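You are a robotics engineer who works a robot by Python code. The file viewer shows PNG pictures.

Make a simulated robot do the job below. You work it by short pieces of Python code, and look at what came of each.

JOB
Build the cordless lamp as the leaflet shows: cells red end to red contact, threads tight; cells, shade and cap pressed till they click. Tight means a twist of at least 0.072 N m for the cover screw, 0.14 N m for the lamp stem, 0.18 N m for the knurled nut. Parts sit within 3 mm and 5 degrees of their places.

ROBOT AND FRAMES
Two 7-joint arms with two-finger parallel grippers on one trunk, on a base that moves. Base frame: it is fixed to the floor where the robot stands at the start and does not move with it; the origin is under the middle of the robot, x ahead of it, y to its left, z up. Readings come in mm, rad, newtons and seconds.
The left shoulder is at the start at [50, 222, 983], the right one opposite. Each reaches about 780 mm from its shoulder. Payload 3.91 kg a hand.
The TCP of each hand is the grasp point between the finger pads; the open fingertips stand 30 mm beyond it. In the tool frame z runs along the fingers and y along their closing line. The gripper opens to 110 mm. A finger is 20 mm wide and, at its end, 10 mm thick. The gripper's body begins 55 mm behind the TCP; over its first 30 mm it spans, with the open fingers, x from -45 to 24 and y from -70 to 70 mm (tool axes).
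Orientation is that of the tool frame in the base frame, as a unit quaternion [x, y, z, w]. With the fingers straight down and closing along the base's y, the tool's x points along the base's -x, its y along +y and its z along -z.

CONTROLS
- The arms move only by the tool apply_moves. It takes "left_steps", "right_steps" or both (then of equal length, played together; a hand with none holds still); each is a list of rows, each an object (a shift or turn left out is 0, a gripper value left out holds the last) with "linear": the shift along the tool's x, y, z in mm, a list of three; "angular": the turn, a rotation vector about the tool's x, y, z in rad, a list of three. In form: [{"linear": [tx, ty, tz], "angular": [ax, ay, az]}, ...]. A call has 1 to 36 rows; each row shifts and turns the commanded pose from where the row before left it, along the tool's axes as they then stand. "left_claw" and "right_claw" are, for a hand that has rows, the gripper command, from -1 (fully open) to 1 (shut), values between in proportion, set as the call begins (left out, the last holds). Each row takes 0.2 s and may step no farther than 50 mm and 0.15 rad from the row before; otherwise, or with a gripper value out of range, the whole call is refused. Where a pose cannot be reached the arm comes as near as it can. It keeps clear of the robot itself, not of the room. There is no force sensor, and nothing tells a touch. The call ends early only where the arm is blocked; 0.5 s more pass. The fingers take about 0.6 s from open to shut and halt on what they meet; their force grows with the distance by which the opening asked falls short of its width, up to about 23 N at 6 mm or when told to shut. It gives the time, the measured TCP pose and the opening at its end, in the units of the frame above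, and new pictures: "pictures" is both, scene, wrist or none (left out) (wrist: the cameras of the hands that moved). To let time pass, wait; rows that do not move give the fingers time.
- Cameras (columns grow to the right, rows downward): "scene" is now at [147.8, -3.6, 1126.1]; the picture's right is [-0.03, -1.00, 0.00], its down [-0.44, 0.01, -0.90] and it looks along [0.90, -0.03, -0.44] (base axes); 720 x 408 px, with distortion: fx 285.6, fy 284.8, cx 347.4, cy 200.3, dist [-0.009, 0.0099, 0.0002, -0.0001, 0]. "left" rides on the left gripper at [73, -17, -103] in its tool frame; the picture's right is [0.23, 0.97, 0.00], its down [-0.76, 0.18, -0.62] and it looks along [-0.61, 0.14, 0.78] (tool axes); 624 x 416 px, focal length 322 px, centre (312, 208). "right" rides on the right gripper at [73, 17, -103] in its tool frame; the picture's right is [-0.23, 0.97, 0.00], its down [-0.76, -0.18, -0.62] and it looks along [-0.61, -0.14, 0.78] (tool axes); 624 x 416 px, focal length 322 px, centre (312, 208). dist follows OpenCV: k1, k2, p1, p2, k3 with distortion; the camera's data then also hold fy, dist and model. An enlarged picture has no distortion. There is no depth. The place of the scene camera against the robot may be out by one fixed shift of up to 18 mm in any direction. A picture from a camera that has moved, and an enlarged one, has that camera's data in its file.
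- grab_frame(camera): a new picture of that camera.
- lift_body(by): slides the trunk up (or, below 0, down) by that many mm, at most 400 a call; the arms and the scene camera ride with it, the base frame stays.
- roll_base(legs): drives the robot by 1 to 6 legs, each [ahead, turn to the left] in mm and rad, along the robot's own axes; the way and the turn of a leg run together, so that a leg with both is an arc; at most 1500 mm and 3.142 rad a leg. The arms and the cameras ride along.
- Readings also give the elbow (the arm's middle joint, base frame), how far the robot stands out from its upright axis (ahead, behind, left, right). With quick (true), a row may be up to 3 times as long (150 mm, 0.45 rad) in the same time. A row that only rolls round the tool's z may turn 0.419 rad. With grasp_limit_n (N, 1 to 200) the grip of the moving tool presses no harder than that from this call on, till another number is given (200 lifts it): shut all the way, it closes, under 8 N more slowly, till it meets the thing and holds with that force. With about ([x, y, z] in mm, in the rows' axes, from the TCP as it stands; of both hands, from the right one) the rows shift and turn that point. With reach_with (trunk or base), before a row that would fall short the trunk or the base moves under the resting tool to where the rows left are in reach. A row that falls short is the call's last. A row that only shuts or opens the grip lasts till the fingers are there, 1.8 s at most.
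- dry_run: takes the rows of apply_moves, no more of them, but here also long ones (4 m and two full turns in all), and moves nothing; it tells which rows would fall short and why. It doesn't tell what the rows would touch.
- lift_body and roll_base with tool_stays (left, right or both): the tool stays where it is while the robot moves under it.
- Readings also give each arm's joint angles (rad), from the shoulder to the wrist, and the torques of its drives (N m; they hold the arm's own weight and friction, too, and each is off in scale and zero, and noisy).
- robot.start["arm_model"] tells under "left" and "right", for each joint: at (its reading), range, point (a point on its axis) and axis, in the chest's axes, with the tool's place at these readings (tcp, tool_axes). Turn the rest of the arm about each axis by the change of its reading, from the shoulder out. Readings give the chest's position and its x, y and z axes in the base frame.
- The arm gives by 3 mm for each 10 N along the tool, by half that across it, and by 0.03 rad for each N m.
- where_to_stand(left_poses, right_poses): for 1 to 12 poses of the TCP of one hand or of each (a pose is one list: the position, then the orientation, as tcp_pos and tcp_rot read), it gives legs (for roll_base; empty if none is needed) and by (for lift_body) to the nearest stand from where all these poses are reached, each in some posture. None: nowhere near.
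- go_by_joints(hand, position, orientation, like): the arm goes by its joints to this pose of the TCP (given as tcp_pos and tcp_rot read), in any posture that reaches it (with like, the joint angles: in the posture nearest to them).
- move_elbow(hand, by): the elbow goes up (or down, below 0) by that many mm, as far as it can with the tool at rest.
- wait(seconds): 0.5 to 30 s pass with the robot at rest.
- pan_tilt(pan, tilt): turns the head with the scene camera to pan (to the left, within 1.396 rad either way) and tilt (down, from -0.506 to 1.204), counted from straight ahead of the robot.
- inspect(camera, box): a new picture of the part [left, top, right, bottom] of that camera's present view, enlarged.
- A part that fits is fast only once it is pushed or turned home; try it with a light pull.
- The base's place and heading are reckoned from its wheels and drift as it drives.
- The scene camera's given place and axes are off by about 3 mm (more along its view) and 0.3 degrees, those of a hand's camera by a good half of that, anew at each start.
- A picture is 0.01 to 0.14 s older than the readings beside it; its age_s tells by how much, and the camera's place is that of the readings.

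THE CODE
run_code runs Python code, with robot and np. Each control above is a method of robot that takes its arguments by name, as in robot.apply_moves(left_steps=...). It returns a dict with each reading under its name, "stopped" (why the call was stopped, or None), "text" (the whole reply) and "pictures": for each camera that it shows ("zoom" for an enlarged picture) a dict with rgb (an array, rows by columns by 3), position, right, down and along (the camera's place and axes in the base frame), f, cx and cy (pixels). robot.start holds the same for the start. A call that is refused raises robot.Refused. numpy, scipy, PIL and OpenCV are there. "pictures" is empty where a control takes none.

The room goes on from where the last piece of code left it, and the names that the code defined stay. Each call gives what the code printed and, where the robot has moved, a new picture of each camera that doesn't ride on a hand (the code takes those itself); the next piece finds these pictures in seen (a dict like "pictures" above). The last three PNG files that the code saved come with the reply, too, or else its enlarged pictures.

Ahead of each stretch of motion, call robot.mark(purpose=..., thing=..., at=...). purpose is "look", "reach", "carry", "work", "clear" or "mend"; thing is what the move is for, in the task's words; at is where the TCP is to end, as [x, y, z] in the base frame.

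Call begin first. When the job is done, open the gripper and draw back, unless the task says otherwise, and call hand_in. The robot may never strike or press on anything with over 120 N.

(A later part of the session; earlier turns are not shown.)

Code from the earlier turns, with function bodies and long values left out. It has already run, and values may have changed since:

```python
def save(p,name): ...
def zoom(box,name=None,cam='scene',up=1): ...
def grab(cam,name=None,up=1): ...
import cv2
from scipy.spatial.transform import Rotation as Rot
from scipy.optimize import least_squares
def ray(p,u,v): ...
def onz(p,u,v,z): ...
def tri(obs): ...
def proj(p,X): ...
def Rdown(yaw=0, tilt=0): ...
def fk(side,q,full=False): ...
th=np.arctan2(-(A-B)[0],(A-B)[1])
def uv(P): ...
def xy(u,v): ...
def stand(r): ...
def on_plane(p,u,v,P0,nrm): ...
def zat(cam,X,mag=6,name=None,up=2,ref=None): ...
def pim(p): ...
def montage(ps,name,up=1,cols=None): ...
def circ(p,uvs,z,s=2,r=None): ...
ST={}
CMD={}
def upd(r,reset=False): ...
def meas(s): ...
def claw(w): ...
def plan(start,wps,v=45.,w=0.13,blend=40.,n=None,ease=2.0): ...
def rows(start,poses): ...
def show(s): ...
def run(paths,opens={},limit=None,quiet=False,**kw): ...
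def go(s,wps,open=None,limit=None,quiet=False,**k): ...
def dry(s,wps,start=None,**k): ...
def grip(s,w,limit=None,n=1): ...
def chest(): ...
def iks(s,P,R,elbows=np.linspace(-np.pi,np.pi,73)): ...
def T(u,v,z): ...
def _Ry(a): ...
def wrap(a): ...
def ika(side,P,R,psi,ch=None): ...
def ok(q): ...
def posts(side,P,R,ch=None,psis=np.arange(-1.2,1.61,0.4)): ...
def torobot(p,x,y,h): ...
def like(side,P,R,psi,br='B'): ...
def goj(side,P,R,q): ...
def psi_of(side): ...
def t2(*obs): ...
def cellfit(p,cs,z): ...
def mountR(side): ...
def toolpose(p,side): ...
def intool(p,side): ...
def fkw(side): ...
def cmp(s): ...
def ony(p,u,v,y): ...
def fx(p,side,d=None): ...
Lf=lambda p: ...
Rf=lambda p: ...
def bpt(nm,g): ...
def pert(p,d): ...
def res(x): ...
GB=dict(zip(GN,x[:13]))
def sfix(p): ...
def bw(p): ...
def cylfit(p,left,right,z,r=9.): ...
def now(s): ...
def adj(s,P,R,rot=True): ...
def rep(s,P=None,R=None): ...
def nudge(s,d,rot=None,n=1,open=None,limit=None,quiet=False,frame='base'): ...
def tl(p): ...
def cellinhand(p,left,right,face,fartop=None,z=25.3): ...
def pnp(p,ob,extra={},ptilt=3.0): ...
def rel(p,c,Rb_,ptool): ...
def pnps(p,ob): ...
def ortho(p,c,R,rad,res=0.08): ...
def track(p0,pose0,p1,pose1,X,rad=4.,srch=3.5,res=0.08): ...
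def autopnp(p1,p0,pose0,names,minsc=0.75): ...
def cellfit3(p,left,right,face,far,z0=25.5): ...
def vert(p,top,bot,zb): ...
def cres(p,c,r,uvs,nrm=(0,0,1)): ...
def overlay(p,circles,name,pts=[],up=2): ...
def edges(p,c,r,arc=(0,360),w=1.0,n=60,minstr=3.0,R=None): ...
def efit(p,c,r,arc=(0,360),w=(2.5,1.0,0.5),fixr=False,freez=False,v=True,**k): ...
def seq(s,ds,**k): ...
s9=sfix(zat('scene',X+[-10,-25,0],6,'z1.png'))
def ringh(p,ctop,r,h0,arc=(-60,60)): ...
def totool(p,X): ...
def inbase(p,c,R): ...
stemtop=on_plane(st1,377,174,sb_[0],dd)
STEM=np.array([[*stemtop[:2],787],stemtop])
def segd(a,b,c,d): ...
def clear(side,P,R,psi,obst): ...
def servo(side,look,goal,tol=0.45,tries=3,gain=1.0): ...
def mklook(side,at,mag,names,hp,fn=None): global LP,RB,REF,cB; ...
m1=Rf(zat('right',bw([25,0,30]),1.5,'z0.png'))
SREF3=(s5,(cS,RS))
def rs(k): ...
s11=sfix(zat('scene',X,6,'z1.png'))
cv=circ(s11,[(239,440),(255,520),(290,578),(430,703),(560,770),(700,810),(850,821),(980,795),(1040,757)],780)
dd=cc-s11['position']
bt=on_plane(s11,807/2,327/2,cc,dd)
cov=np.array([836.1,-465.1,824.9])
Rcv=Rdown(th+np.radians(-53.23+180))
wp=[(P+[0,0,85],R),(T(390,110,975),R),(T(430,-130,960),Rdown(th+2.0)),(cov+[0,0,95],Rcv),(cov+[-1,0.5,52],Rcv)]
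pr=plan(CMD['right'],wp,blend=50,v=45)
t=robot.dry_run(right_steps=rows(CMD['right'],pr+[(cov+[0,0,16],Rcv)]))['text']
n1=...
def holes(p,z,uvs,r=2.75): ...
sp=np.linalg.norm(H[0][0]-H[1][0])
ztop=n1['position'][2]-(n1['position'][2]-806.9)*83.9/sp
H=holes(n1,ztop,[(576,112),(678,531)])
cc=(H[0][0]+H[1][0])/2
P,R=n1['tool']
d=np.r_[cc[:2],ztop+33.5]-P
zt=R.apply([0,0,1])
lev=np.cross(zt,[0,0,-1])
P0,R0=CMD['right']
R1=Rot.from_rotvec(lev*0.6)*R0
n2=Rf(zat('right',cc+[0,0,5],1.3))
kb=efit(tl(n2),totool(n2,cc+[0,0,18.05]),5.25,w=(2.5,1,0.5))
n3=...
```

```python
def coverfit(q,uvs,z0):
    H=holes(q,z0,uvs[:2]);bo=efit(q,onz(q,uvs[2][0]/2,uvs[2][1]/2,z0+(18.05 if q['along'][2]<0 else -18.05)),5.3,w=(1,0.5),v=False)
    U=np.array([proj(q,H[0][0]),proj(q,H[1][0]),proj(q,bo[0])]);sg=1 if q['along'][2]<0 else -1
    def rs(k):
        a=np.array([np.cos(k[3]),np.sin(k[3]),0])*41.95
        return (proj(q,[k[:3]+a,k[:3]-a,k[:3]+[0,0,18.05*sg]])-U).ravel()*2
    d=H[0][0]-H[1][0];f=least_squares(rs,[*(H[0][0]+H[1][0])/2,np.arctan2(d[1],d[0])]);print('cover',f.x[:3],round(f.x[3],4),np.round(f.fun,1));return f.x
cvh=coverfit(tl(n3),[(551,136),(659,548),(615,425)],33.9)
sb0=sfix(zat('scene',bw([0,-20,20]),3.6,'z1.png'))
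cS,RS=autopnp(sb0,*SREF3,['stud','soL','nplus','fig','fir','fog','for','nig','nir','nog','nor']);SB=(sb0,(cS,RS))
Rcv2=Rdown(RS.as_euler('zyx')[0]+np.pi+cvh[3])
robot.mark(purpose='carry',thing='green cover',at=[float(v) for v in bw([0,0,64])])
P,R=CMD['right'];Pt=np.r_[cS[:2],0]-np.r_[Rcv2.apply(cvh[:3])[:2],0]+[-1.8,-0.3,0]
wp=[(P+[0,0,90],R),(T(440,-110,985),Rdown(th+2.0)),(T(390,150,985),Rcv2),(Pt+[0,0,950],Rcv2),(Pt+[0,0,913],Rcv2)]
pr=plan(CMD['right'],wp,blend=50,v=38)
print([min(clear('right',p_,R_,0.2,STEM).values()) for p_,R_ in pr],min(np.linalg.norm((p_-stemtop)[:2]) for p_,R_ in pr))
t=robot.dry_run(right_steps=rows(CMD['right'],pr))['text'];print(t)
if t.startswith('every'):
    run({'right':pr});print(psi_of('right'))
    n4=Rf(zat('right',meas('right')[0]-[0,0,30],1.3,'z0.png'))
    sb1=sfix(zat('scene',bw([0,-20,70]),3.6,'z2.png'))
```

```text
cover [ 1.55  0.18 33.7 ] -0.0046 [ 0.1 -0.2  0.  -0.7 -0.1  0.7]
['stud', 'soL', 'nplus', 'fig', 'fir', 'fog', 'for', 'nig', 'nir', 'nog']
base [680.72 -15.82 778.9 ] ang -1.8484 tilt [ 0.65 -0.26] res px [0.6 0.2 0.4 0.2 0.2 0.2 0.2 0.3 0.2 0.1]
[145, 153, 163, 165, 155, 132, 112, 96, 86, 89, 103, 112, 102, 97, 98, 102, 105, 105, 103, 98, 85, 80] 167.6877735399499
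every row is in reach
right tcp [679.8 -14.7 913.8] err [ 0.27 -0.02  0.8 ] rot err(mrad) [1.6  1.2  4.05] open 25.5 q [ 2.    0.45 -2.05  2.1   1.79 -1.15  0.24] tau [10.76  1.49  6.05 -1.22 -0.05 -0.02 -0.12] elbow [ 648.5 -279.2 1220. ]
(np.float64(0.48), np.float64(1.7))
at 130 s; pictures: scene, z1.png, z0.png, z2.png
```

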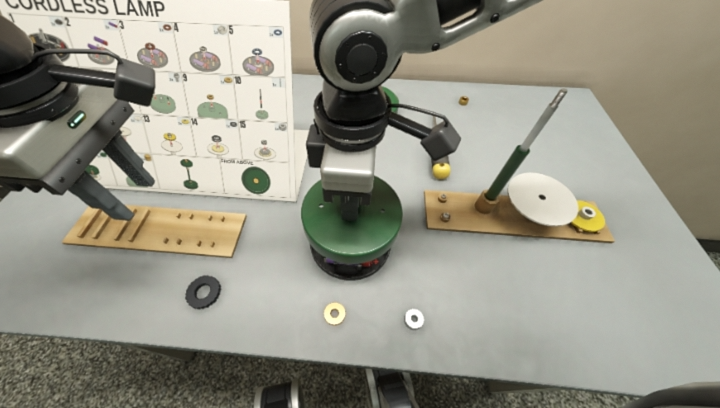

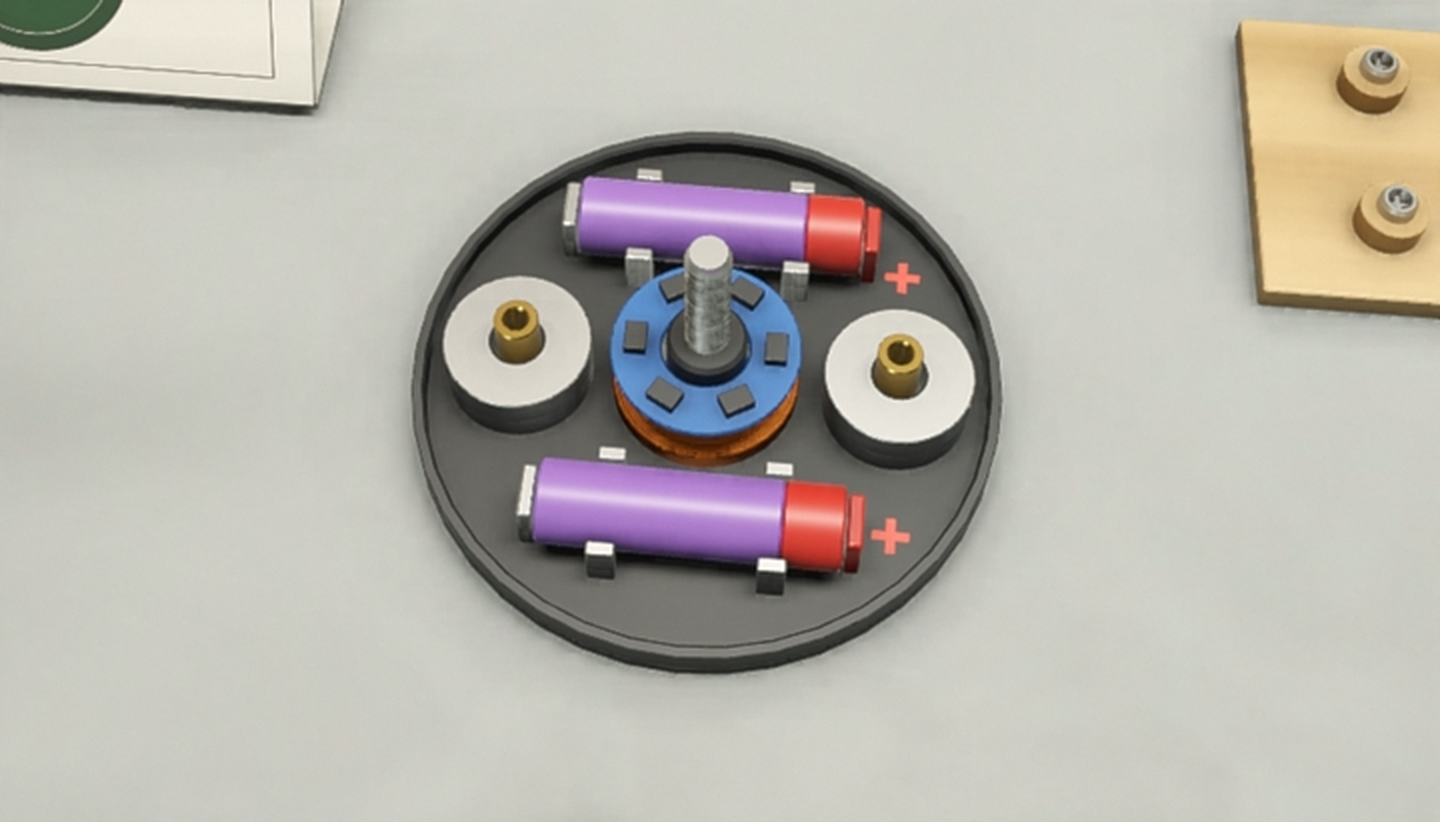

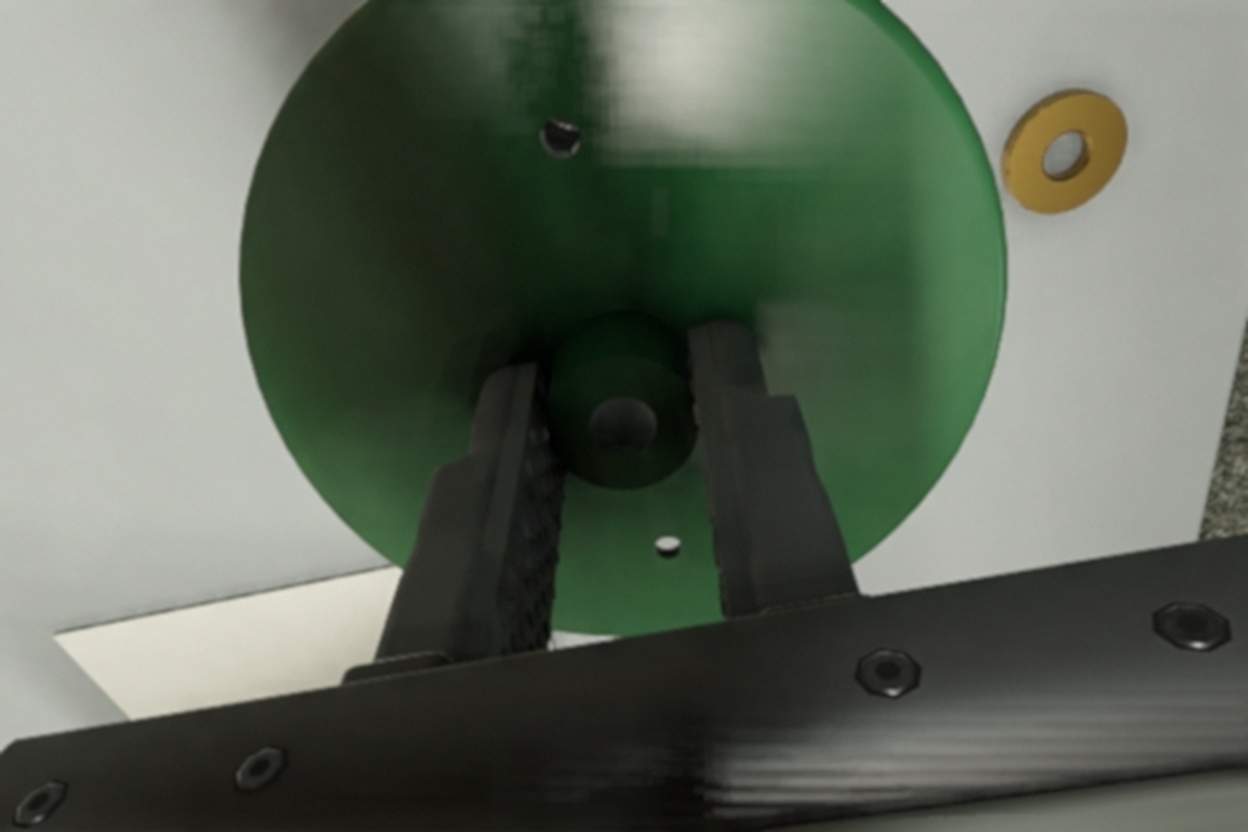

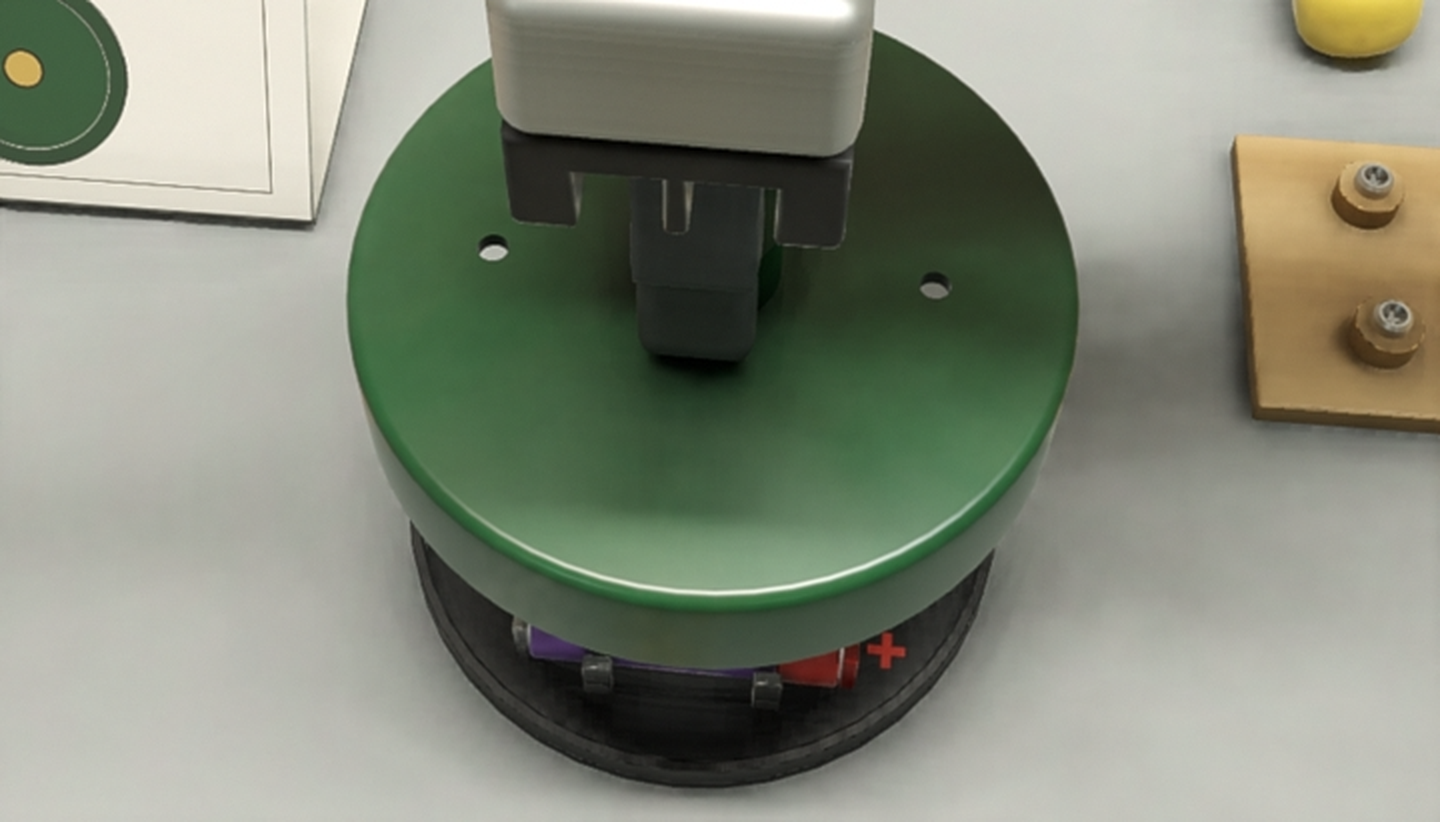

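```python
def stab(p1,p0,Xs,rad=6.,v=True):
    """shift p1's camera so that fixed world points Xs (as seen in p0) agree"""
    I=(np.zeros(3),Rot.identity());ob=[]
    for X in Xs:
        U,sc=track(p0,I,p1,I,np.array(X,float),rad,3.5,0.1)
        if U is not None and sc>0.7: ob.append((X,U))
    f=least_squares(lambda d:np.r_[np.concatenate([proj(pert(p1,d),X)*2-U for X,U in ob]),d[:3]/1.5,d[3:]/1.5],np.zeros(6),loss='soft_l1')
    if v: print('stab',len(ob),f.x,np.abs(f.fun[:-6]).max().round(1))
    return pert(p1,f.x)
FIX=[onz(sb0,273/2,78/2,788),onz(sb0,1380/2,62/2,799),onz(sb0,1400/2,200/2,799),onz(sb0,1260/2,295/2,786),onz(sb0,1240/2,40/2,786),cS+RS.apply(bpt('nplus',GB))]
def covlook(uv=None,zg=None,mag=3.6,fn=None):
    global sb1
    zg=zg or meas('right')[0][2]-33.7-cS[2]
    sb1=sfix(zat('scene',bw([0,-20,60]),mag,fn));q=inbase(stab(sb1,sb0,FIX,4),cS,RS)
    H=[efit(q,[sx*41.95,0,zg],2.7,w=(2.5,1,0.5),v=False) for sx in(1,-1)]
    sp=np.linalg.norm(H[0][0]-H[1][0]);z=q['position'][2]-(q['position'][2]-zg)*83.9/sp
    c=(H[0][0]+H[1][0])/2;d=H[0][0]-H[1][0];c2=onz(q,*proj(q,c),z)
    print('holes r',round(H[0][1],2),round(H[1][1],2),'spacing',round(sp,2),'centre at tcp height',c,'by scale',c2,'ang deg',round(np.degrees(np.arctan2(d[1],d[0])),2))
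    return c,c2,np.arctan2(d[1],d[0])
covlook()
# washer as a landmark for the hand camera
cm,Rm1=np.array([679.05,-16.65,778.93]),Rot.from_rotvec([0.00009,-0.00108,0])*Rot.from_euler('z',-1.8451)
qm=inbase(m1,cm,Rm1);wb=efit(qm,onz(qm,1162/2,381/2,6.8),15,w=(1.5,0.5),arc=(90,270));wbi=efit(qm,wb[0],5.5,arc=(-80,80),w=(1,0.5))
qs9=inbase(s9,*autopnp(s9,*SREF3,['nplus','nog','nor','nig','nir']));ws=efit(qs9,onz(qs9,906/2,753/2,6.8),15,arc=(70,290),w=(1.5,0.5))
def handcov(p):
    w=efit(p,cS+RS.apply(wb[0]),15,arc=(90,270),w=(3,1,0.5),fixr=True,v=False);cov_=p['tool'][0]+p['tool'][1].apply(cvh[:3])
    return RS.inv().apply(cov_-w[0])+wb[0]
print('hand',handcov(n4));coverfit(tl(n4),[(560,138),(667,546),(623,425)],33.7)
```

```text
stab 6 [ 0.06  0.04  0.04 -0.06  0.06 -0.04] 1.1
holes r 2.57 2.9 spacing 83.38 centre at tcp height [  1.29  -1.16 101.2 ] by scale [ 1.2   0.19 99.2 ] ang deg 0.11
efit [ -10.74 -116.25    6.8 ] r 14.734 n 30 inl 30 med 0.17
efit [ -10.14 -115.69    6.8 ] r 5.342 n 26 inl 26 med 0.25
['nplus', 'nog', 'nor', 'nir']
base [680.82 -15.61 778.09] ang -1.8499 tilt [0.   0.02] res px [0.1 0.1 0.2 0.2]
efit [ -10.68 -116.03    6.8 ] r 14.674 n 35 inl 35 med 0.19
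hand [  0.9   -0.21 100.24]
cover [ 1.49  0.18 34.09] -0.0022 [-0.1  0.3 -0.1  0.8  0.2 -0.9]
at 130 s; pictures: 440_zoom.png
```

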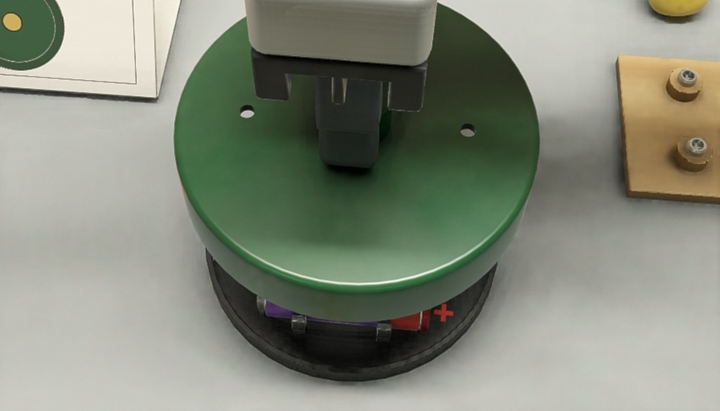

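```python
nudge('right',RS.apply([-1.1,0.2,-32.5]),rot=[0,0,-0.002],n=4)
covlook(fn='z1.png');n5=Rf(zat('right',meas('right')[0]-[0,0,30],1.2,'z0.png'));print('hand',handcov(n5))
ps_=psi_of('right');print(ps_,clear('right',*meas('right'),ps_[0],STEM))
```

```text
right tcp [680.2 -13.8 881.3] err [ 0.17 -0.14  0.8 ] rot err(mrad) [1.6  1.2  6.05] open 25.5 q [ 1.94  0.41 -2.11  2.08  1.71 -1.08  0.27] tau [11.26  1.43  6.19 -0.4  -0.05 -0.08 -0.05] elbow [ 657.9 -272.9 1200.5]
stab 5 [-0.02 -0.13  0.03  0.11  0.02  0.2 ] 1.1
holes r 2.8 2.81 spacing 83.65 centre at tcp height [ 0.43 -0.39 68.7 ] by scale [ 0.38  0.23 67.65] ang deg -0.2
hand [ 0.34  0.39 68.53]
(np.float64(0.48), np.float64(2.4)) {'upper': 133, 'elbow': 120, 'fore': 115, 'wrist': 188, 'body': 189, 'box': 249, 'cam': 147, 'fing': 208}
at 132 s; pictures: scene, z1.png, z0.png
```

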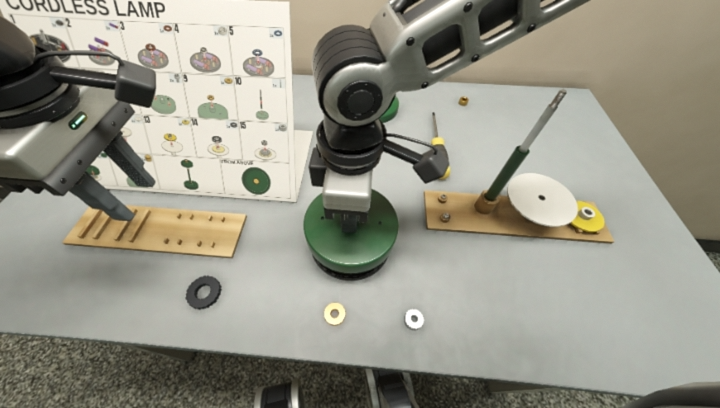

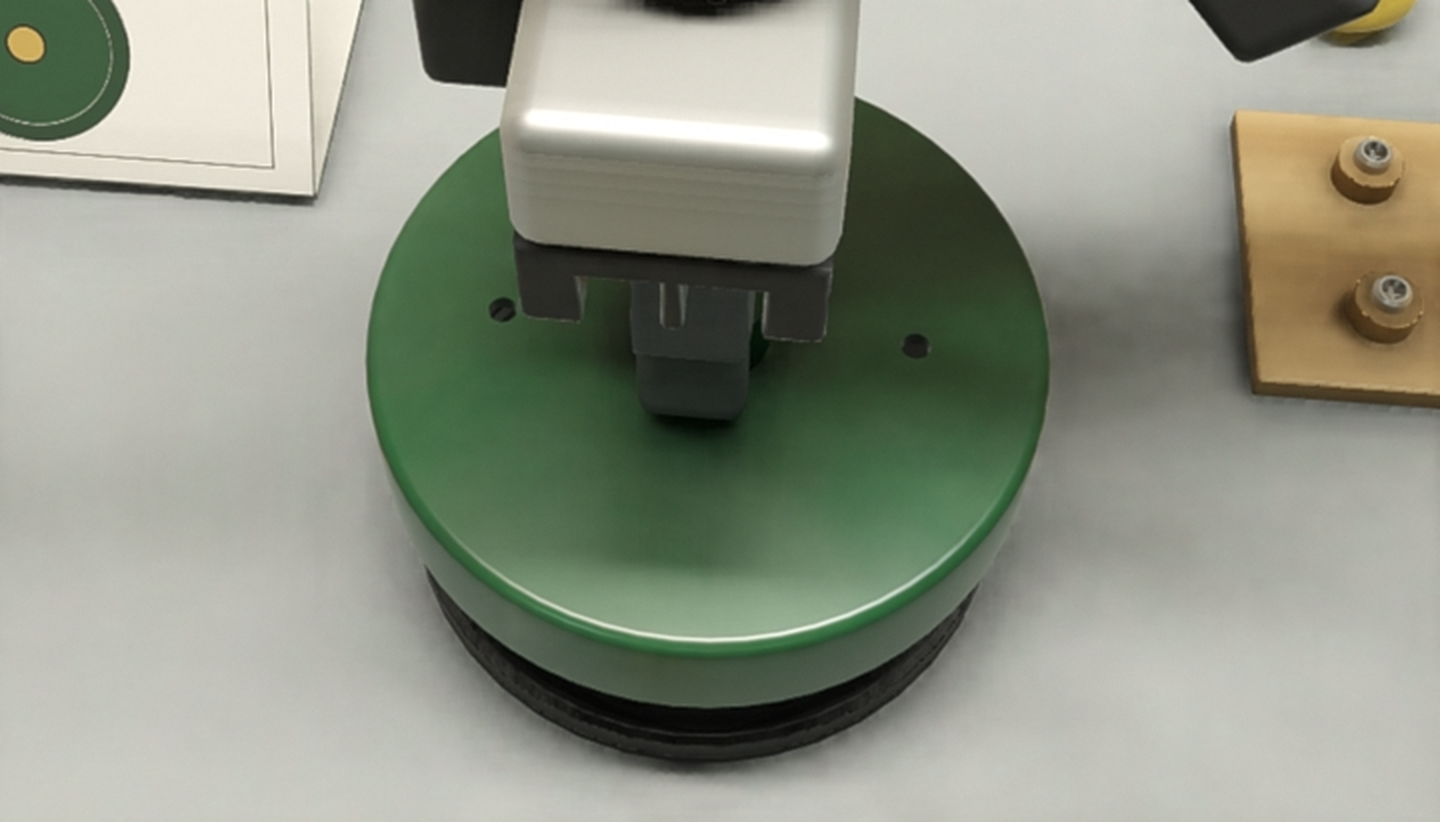

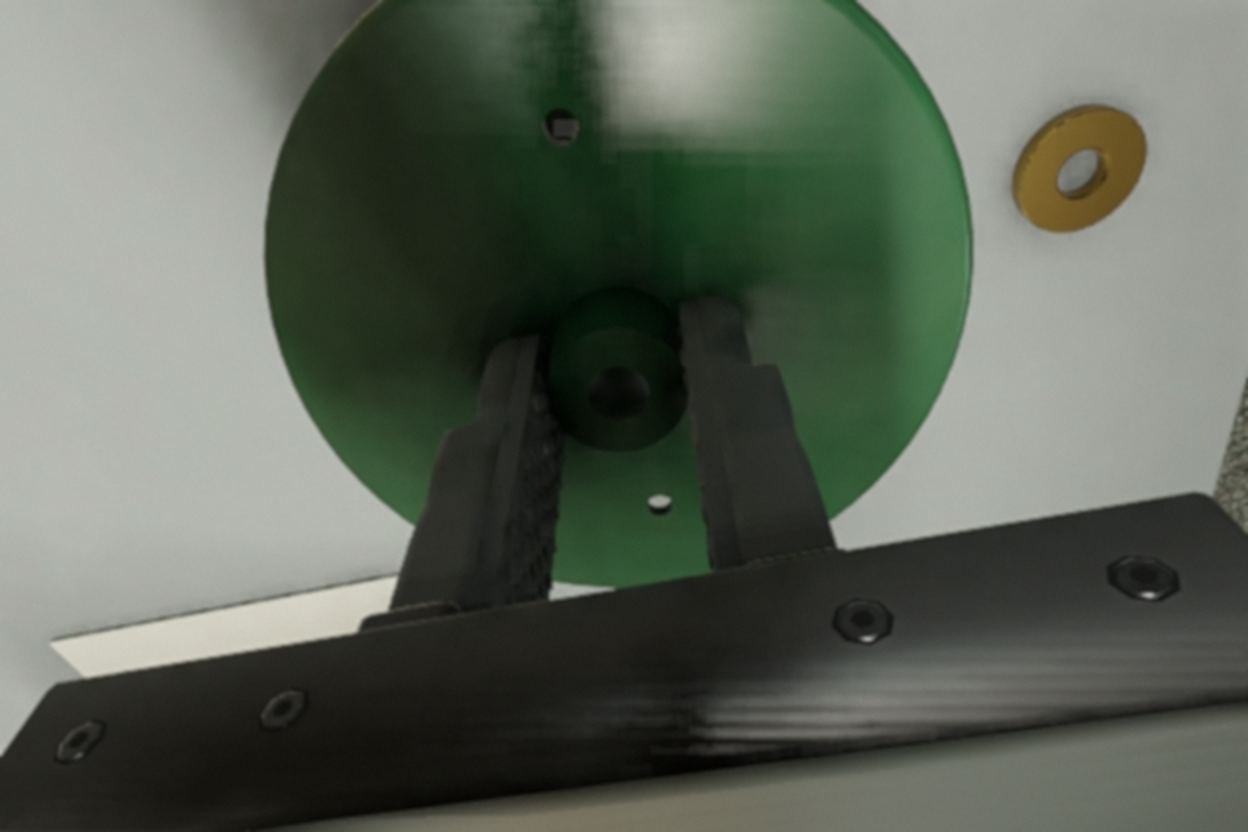

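```python
d=RS.apply([-0.35,-0.2,-12]);seq('right',[d*[1,1,0.15],d*[1,1,0.55],d])
c,c2,an=covlook()
if c[2]<58.5:
    nudge('right',RS.apply([-c[0]*0.5,-c2[1]*0.5,-16]),n=3)
    c,c2,an=covlook(fn='z1.png')
n5=Rf(zat('right',meas('right')[0]-[0,0,30],1.2,'z0.png'));print('hand',handcov(n5))
```

```text
right tcp [681.2 -15.4 868.8] err [ 1.26 -2.14  0.3 ] rot err(mrad) [1.6  1.2  6.05] open 25.5 q [ 1.92  0.41 -2.12  2.08  1.68 -1.07  0.28] tau [10.87  1.49  5.93 -0.64 -0.14  0.11  0.01] elbow [ 662.1 -269.8 1195.4]
stab 5 [-0.03 -0.12  0.02  0.08 -0.02  0.23] 1.1
holes r 2.78 2.8 spacing 83.91 centre at tcp height [ 0.15  0.56 56.2 ] by scale [ 0.17  0.53 56.24] ang deg -0.19
right tcp [679.7 -14.8 852.4] err [-0.  -1.7 -0.1] rot err(mrad) [1.6  1.2  6.05] open 25.5 q [ 1.88  0.39 -2.15  2.07  1.63 -1.04  0.31] tau [10.83  0.67  5.83 -0.4  -0.03  0.03 -0.03] elbow [ 667.6 -267.3 1184.3]
stab 4 [-0.   -0.14  0.11 -0.02  0.1   0.3 ] 0.7
holes r 2.79 2.8 spacing 83.82 centre at tcp height [ 0.43 -1.07 39.8 ] by scale [ 0.4  -0.86 39.43] ang deg -0.17
hand [ 0.07 -1.24 39.26]
at 134 s; pictures: scene, z1.png, z0.png
```

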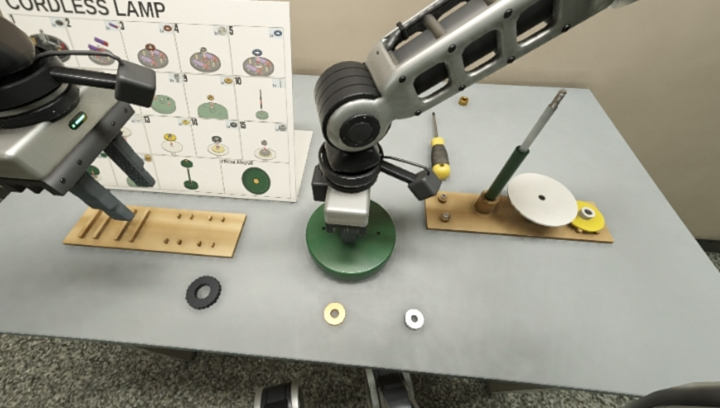

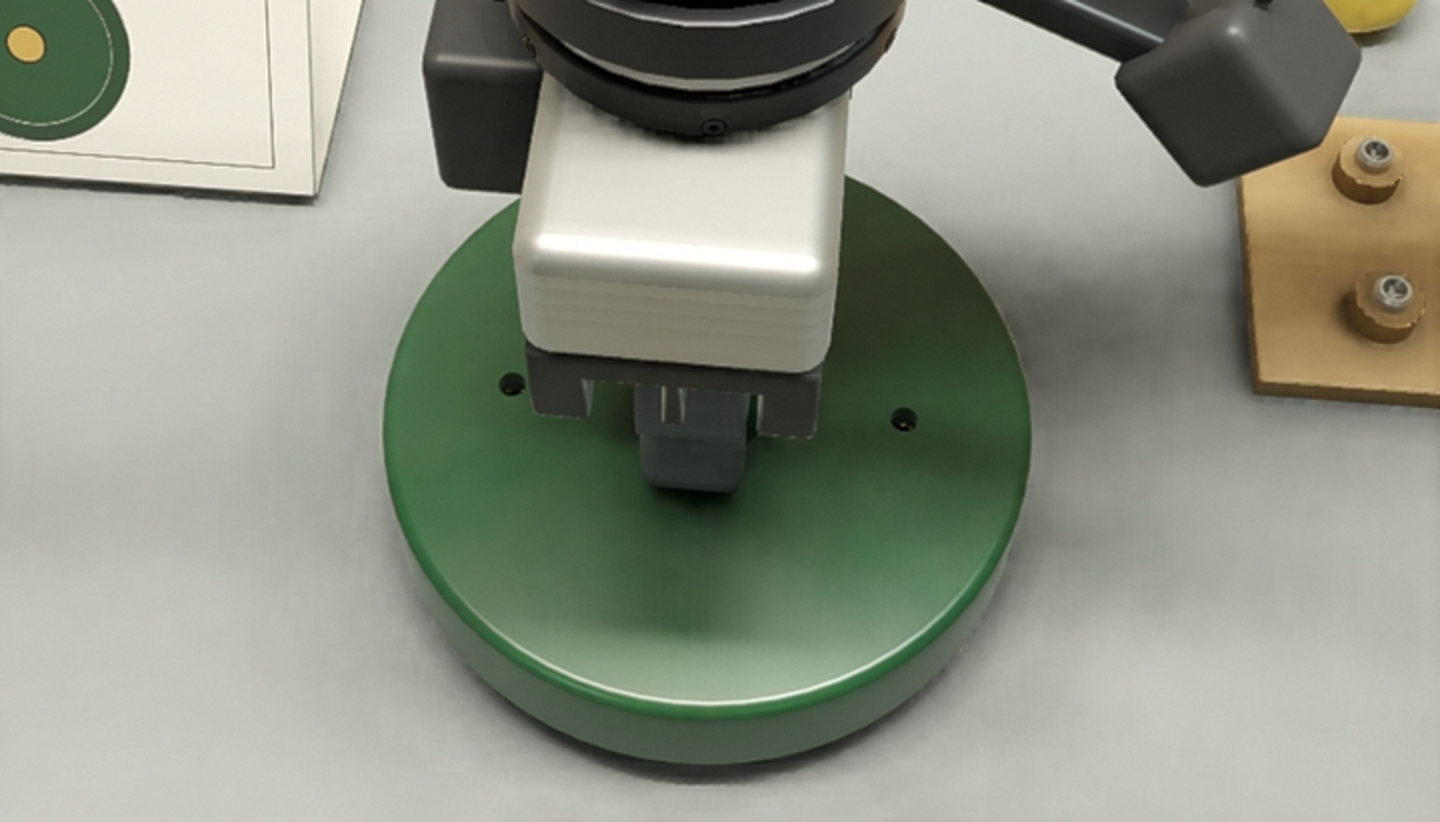

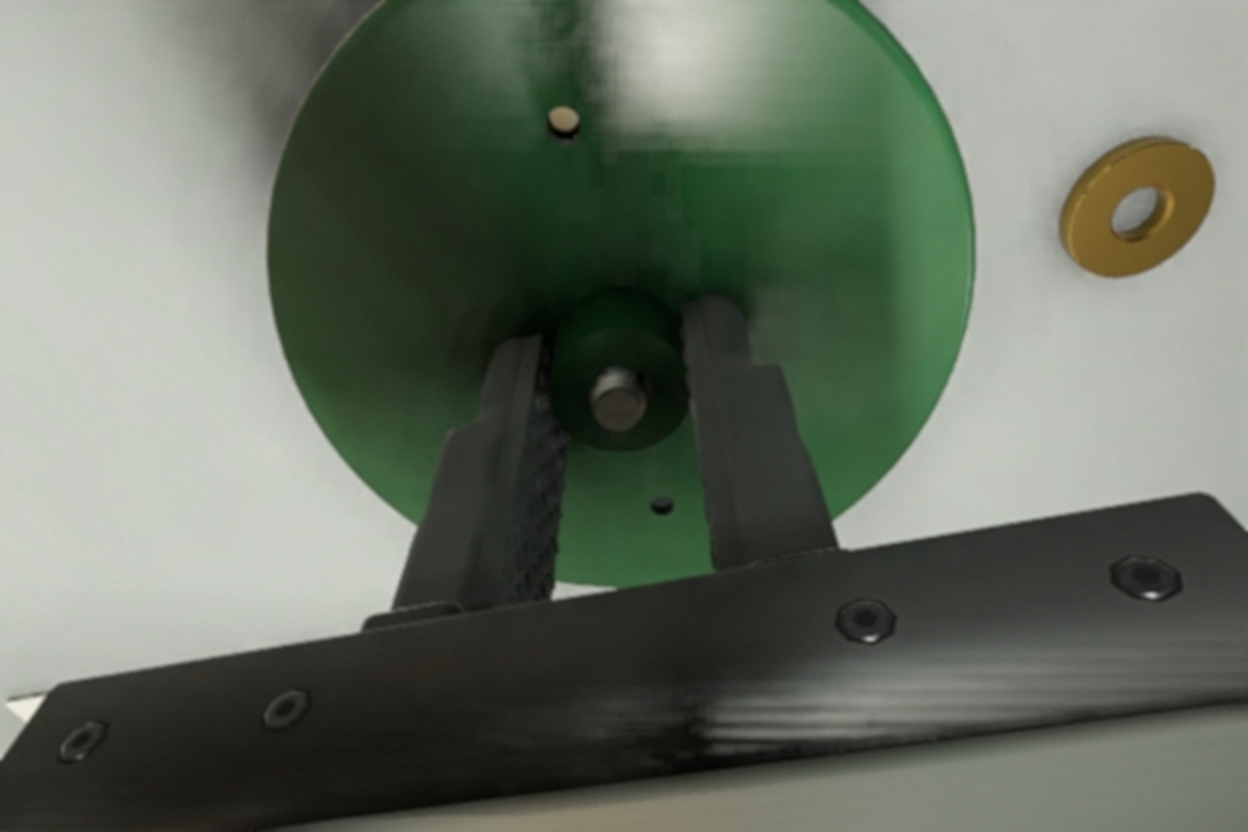

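```python
nudge('right',RS.apply([-0.2,0.6,-10.6]),rot=[0,0,0.003],n=4)
c,c2,an=covlook()
n6=Rf(zat('right',meas('right')[0]-[0,0,30],1.2));print('hand',handcov(n6))
hR=cS+RS.apply([41.95,0,30]);hL=cS+RS.apply([-41.95,0,30])
montage([Rf(zat('right',hR,8)),Rf(zat('right',hL,8)),zat('scene',hL,14),zat('scene',hR,14)],'z0.png',cols=2)
Lg=Lf(grab('left','z1.png',2))
```

```text
right tcp [679.4 -14.6 844.1] err [-0.94 -1.53  2.2 ] rot err(mrad) [1.6  1.2  3.05] open 25.5 q [ 1.86  0.39 -2.15  2.06  1.61 -1.03  0.31] tau [ 9.04  0.39  4.77 -0.51 -0.2   0.13 -0.12] elbow [ 669.1 -267.1 1182.5]
stab 4 [-0.02 -0.14  0.01  0.03  0.12  0.29] 1.0
holes r 2.86 2.83 spacing 83.93 centre at tcp height [ 0.37  0.19 31.5 ] by scale [ 0.36  0.1  31.65] ang deg -0.03
hand [-0.17 -0.09 31.5 ]
at 134 s; pictures: scene, z0.png, z1.png
```

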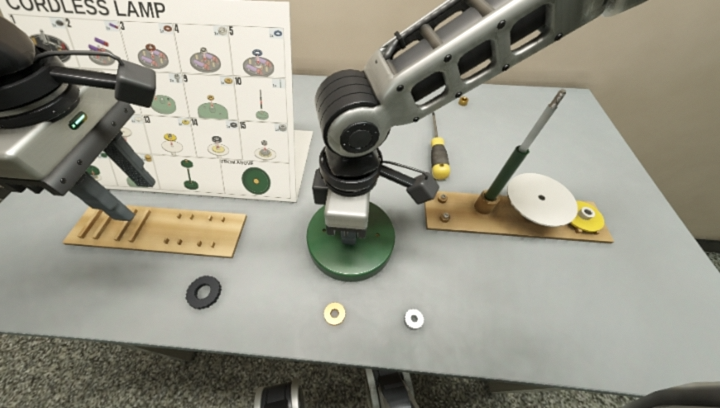

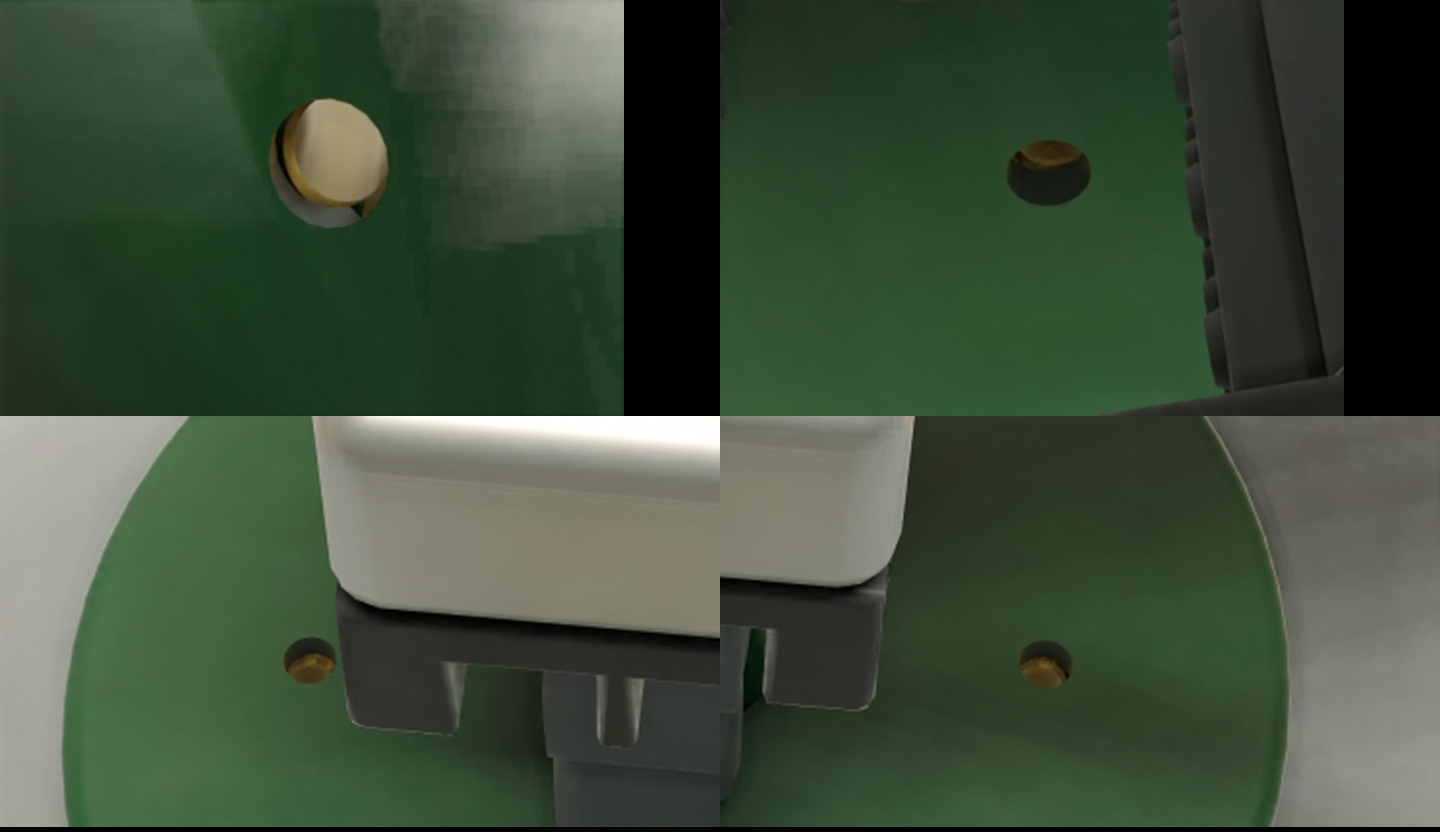

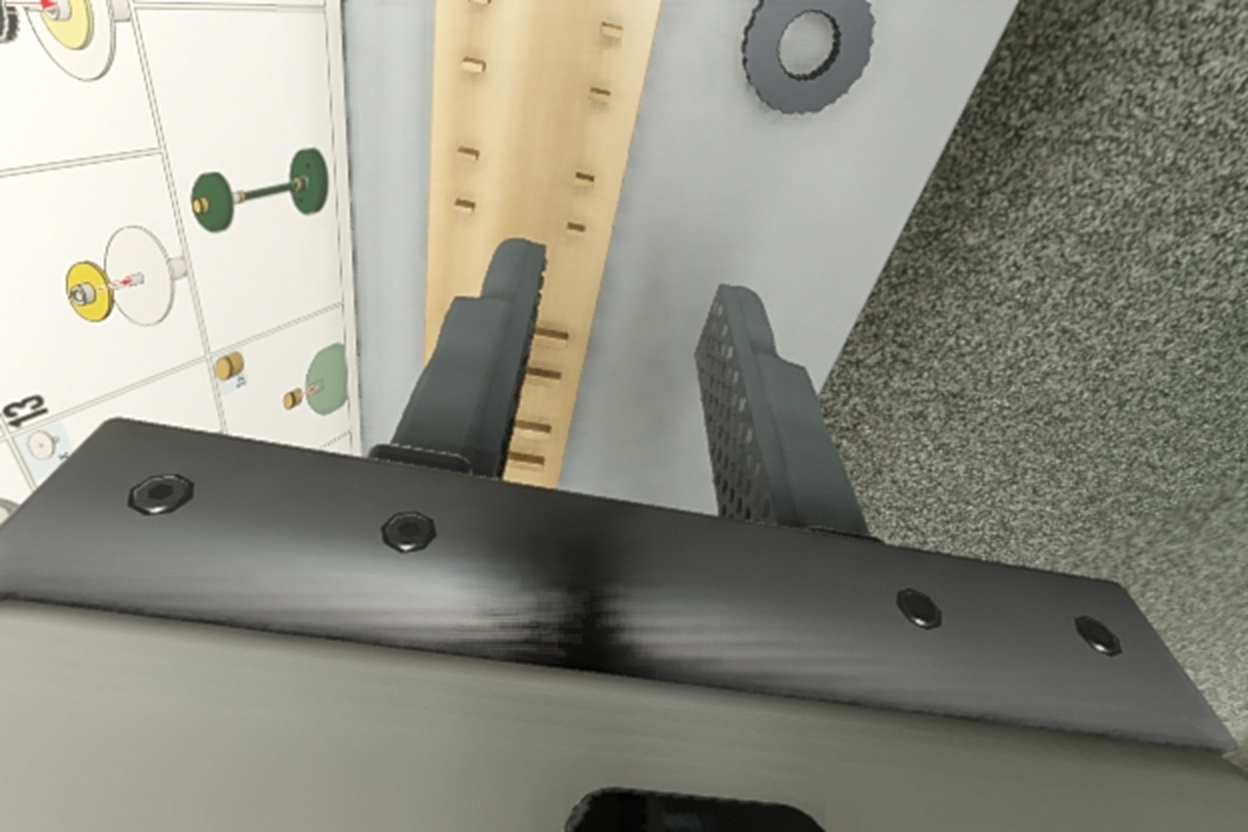

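```python
pR=Rf(zat('right',hR,8));q=inbase(pR,cS,RS)
t=efit(q,onz(q,329,163,31.5),2.8,w=(0.5,0.3))
def crop(p,X,half,S=400):
    u,v=proj(p,X);s=S/(2*half);M=np.array([[s,0,S/2-s*(u-0.5)-0.5],[0,s,S/2-s*(v-0.5)-0.5]])
    q=dict(p);q['rgb']=cv2.warpAffine(np.asarray(p['rgb']).astype(np.uint8),M,(S,S),flags=cv2.INTER_CUBIC);q['f']=p['f']*s;q['cx']=S/2+(p['cx']-u)*s;q['cy']=S/2+(p['cy']-v)*s;return q
def gam(p,g=0.6):
    q=dict(p);q['rgb']=(255*(np.asarray(p['rgb'])/255.)**g).astype(np.uint8);return q
ims=[]
ims.append(overlay(gam(crop(q,t[0],80,460)),[(t[0],2.8),(t[0]-[0,0,4.1],2.8),(t[0]-[0,0,4.9],2.5)],None,up=1))
for hh,sx in((hL,-1),(hR,1)):
    p=sfix(zat('scene',hh,6));q=inbase(p,cS,RS);t=efit(q,[sx*41.95,0,31.5],2.8,w=(1,0.5))
    ims.append(overlay(gam(crop(q,t[0],16,460)),[(t[0],2.8),(t[0]-[0,0,4.1],2.8),(t[0]-[0,0,4.9],2.5)],None,up=1))
montage(ims,'z0.png')
```

```text
efit [42.71 -0.87 31.5 ] r 2.98 n 56 inl 50 med 0.45
efit [-41.63   0.18  31.5 ] r 2.896 n 60 inl 60 med 0.2
efit [42.26  0.17 31.5 ] r 2.909 n 60 inl 60 med 0.26
at 134 s; pictures: z0.png
```

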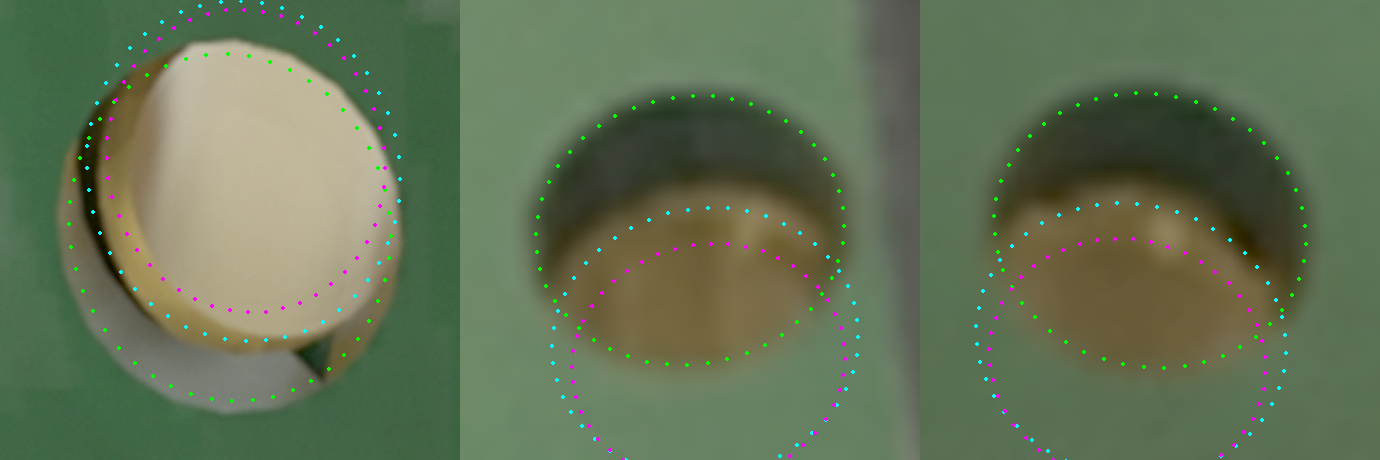

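```python
robot.mark(purpose='clear',thing='green cover',at=[float(v) for v in bw([0,0,130])])
grip('right',36)
Xs=(FIX[1]+FIX[2])/2
sc1=sfix(zat('scene',Xs,12,'z0.png'))
lf=zoom([*(proj(sfix(grab('scene')),T(330,500,930))-[40,23]),*(proj(sfix(grab('scene')),T(330,500,930))+[40,23])],'z1.png',up=2)
```

```text
right tcp [680.8 -14.6 842.3] err [ 0.46 -1.53  0.4 ] rot err(mrad) [1.6  1.2  3.05] open 36.3 q [ 1.86  0.39 -2.16  2.05  1.6  -1.03  0.31] tau [10.51  0.69  5.46 -0.61 -0.13  0.01 -0.08] elbow [ 672.3 -262.3 1178.3]
at 135 s; pictures: scene, z0.png, z1.png
```

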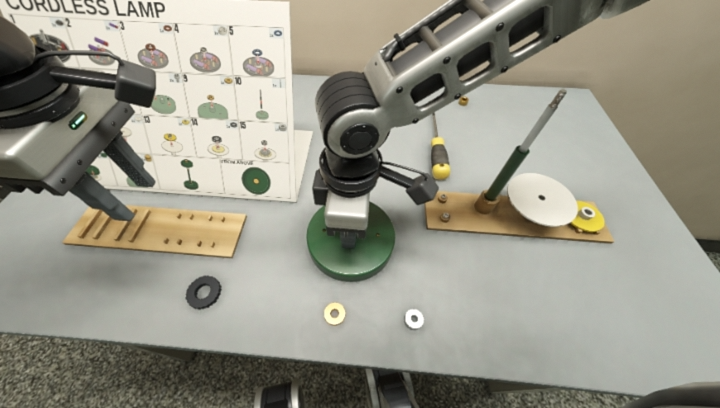

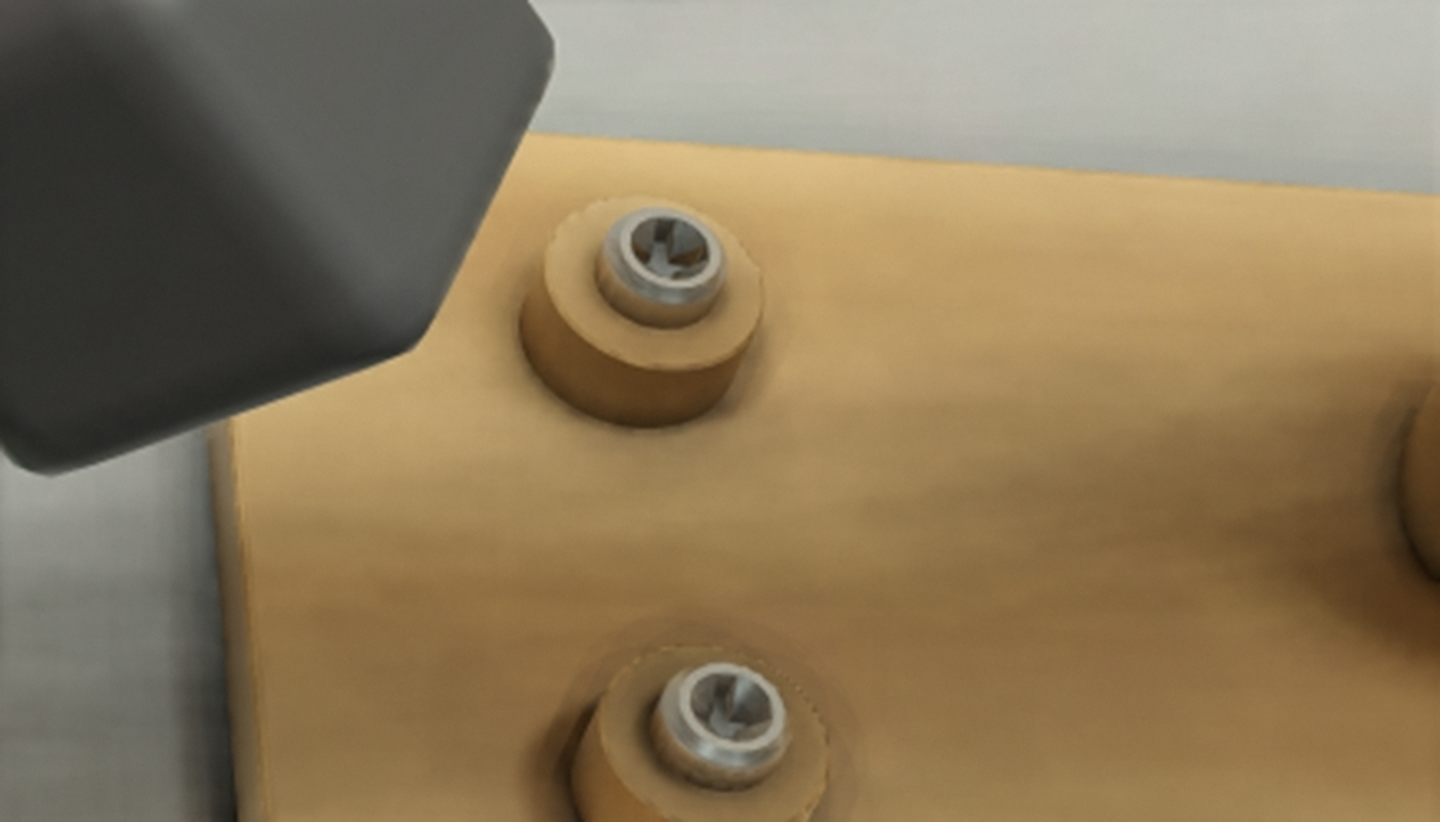

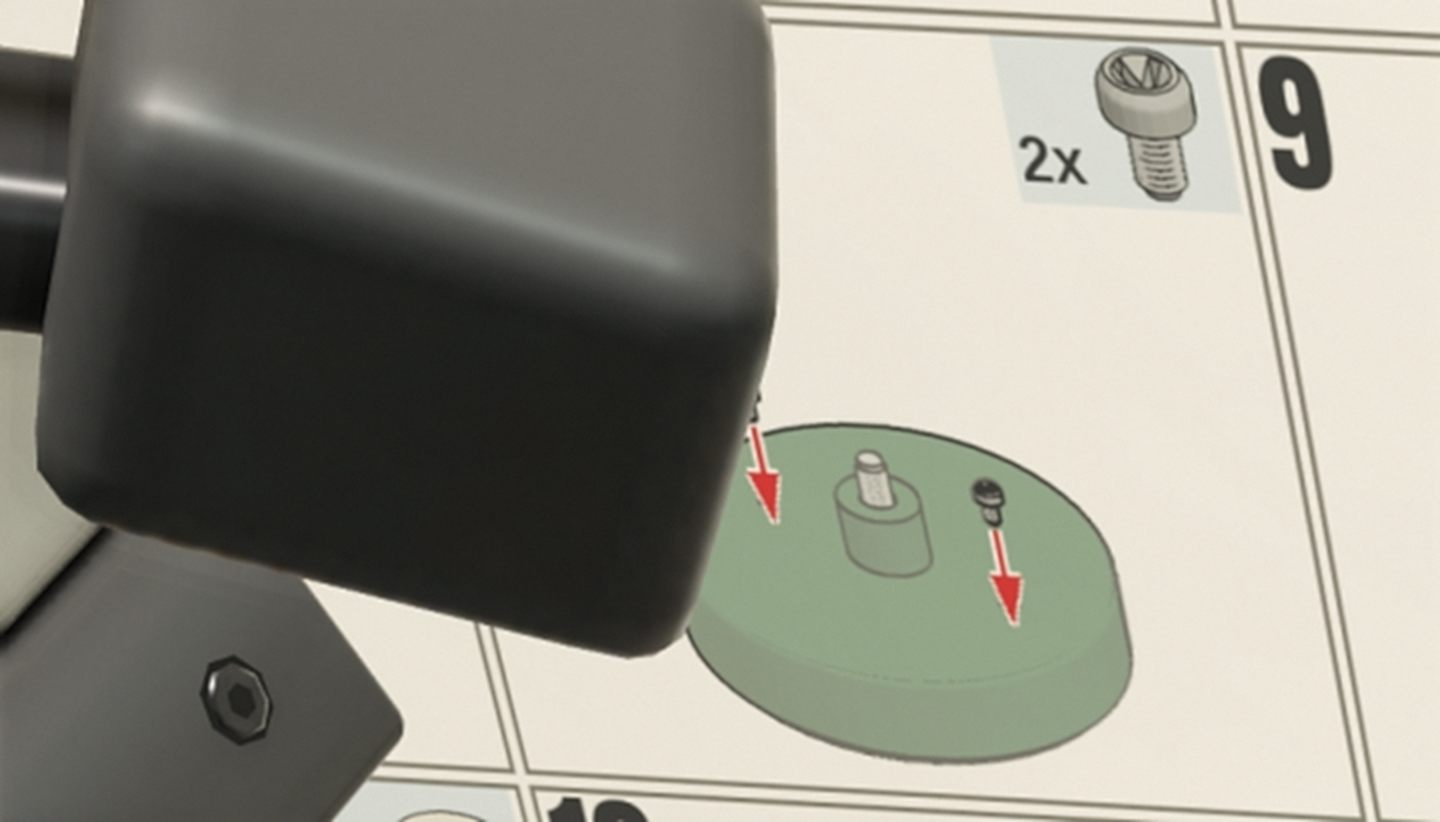

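```python
p=grab('scene','s0',2)
pr=grab('right','r0',2)
z=zat('scene',(FIX[1]+FIX[2])/2,6,'z0')
print(ST['text'])
```

```text
Traceback (most recent call last):
  File "code99", line 1, in <module>
    p=grab('scene','s0',2)
  File "code5", line 6, in grab
    im.save(name)
    ~~~~~~~^^^^^^
ValueError: unknown file extension:
at 135 s; pictures: none, as the robot has not moved
```

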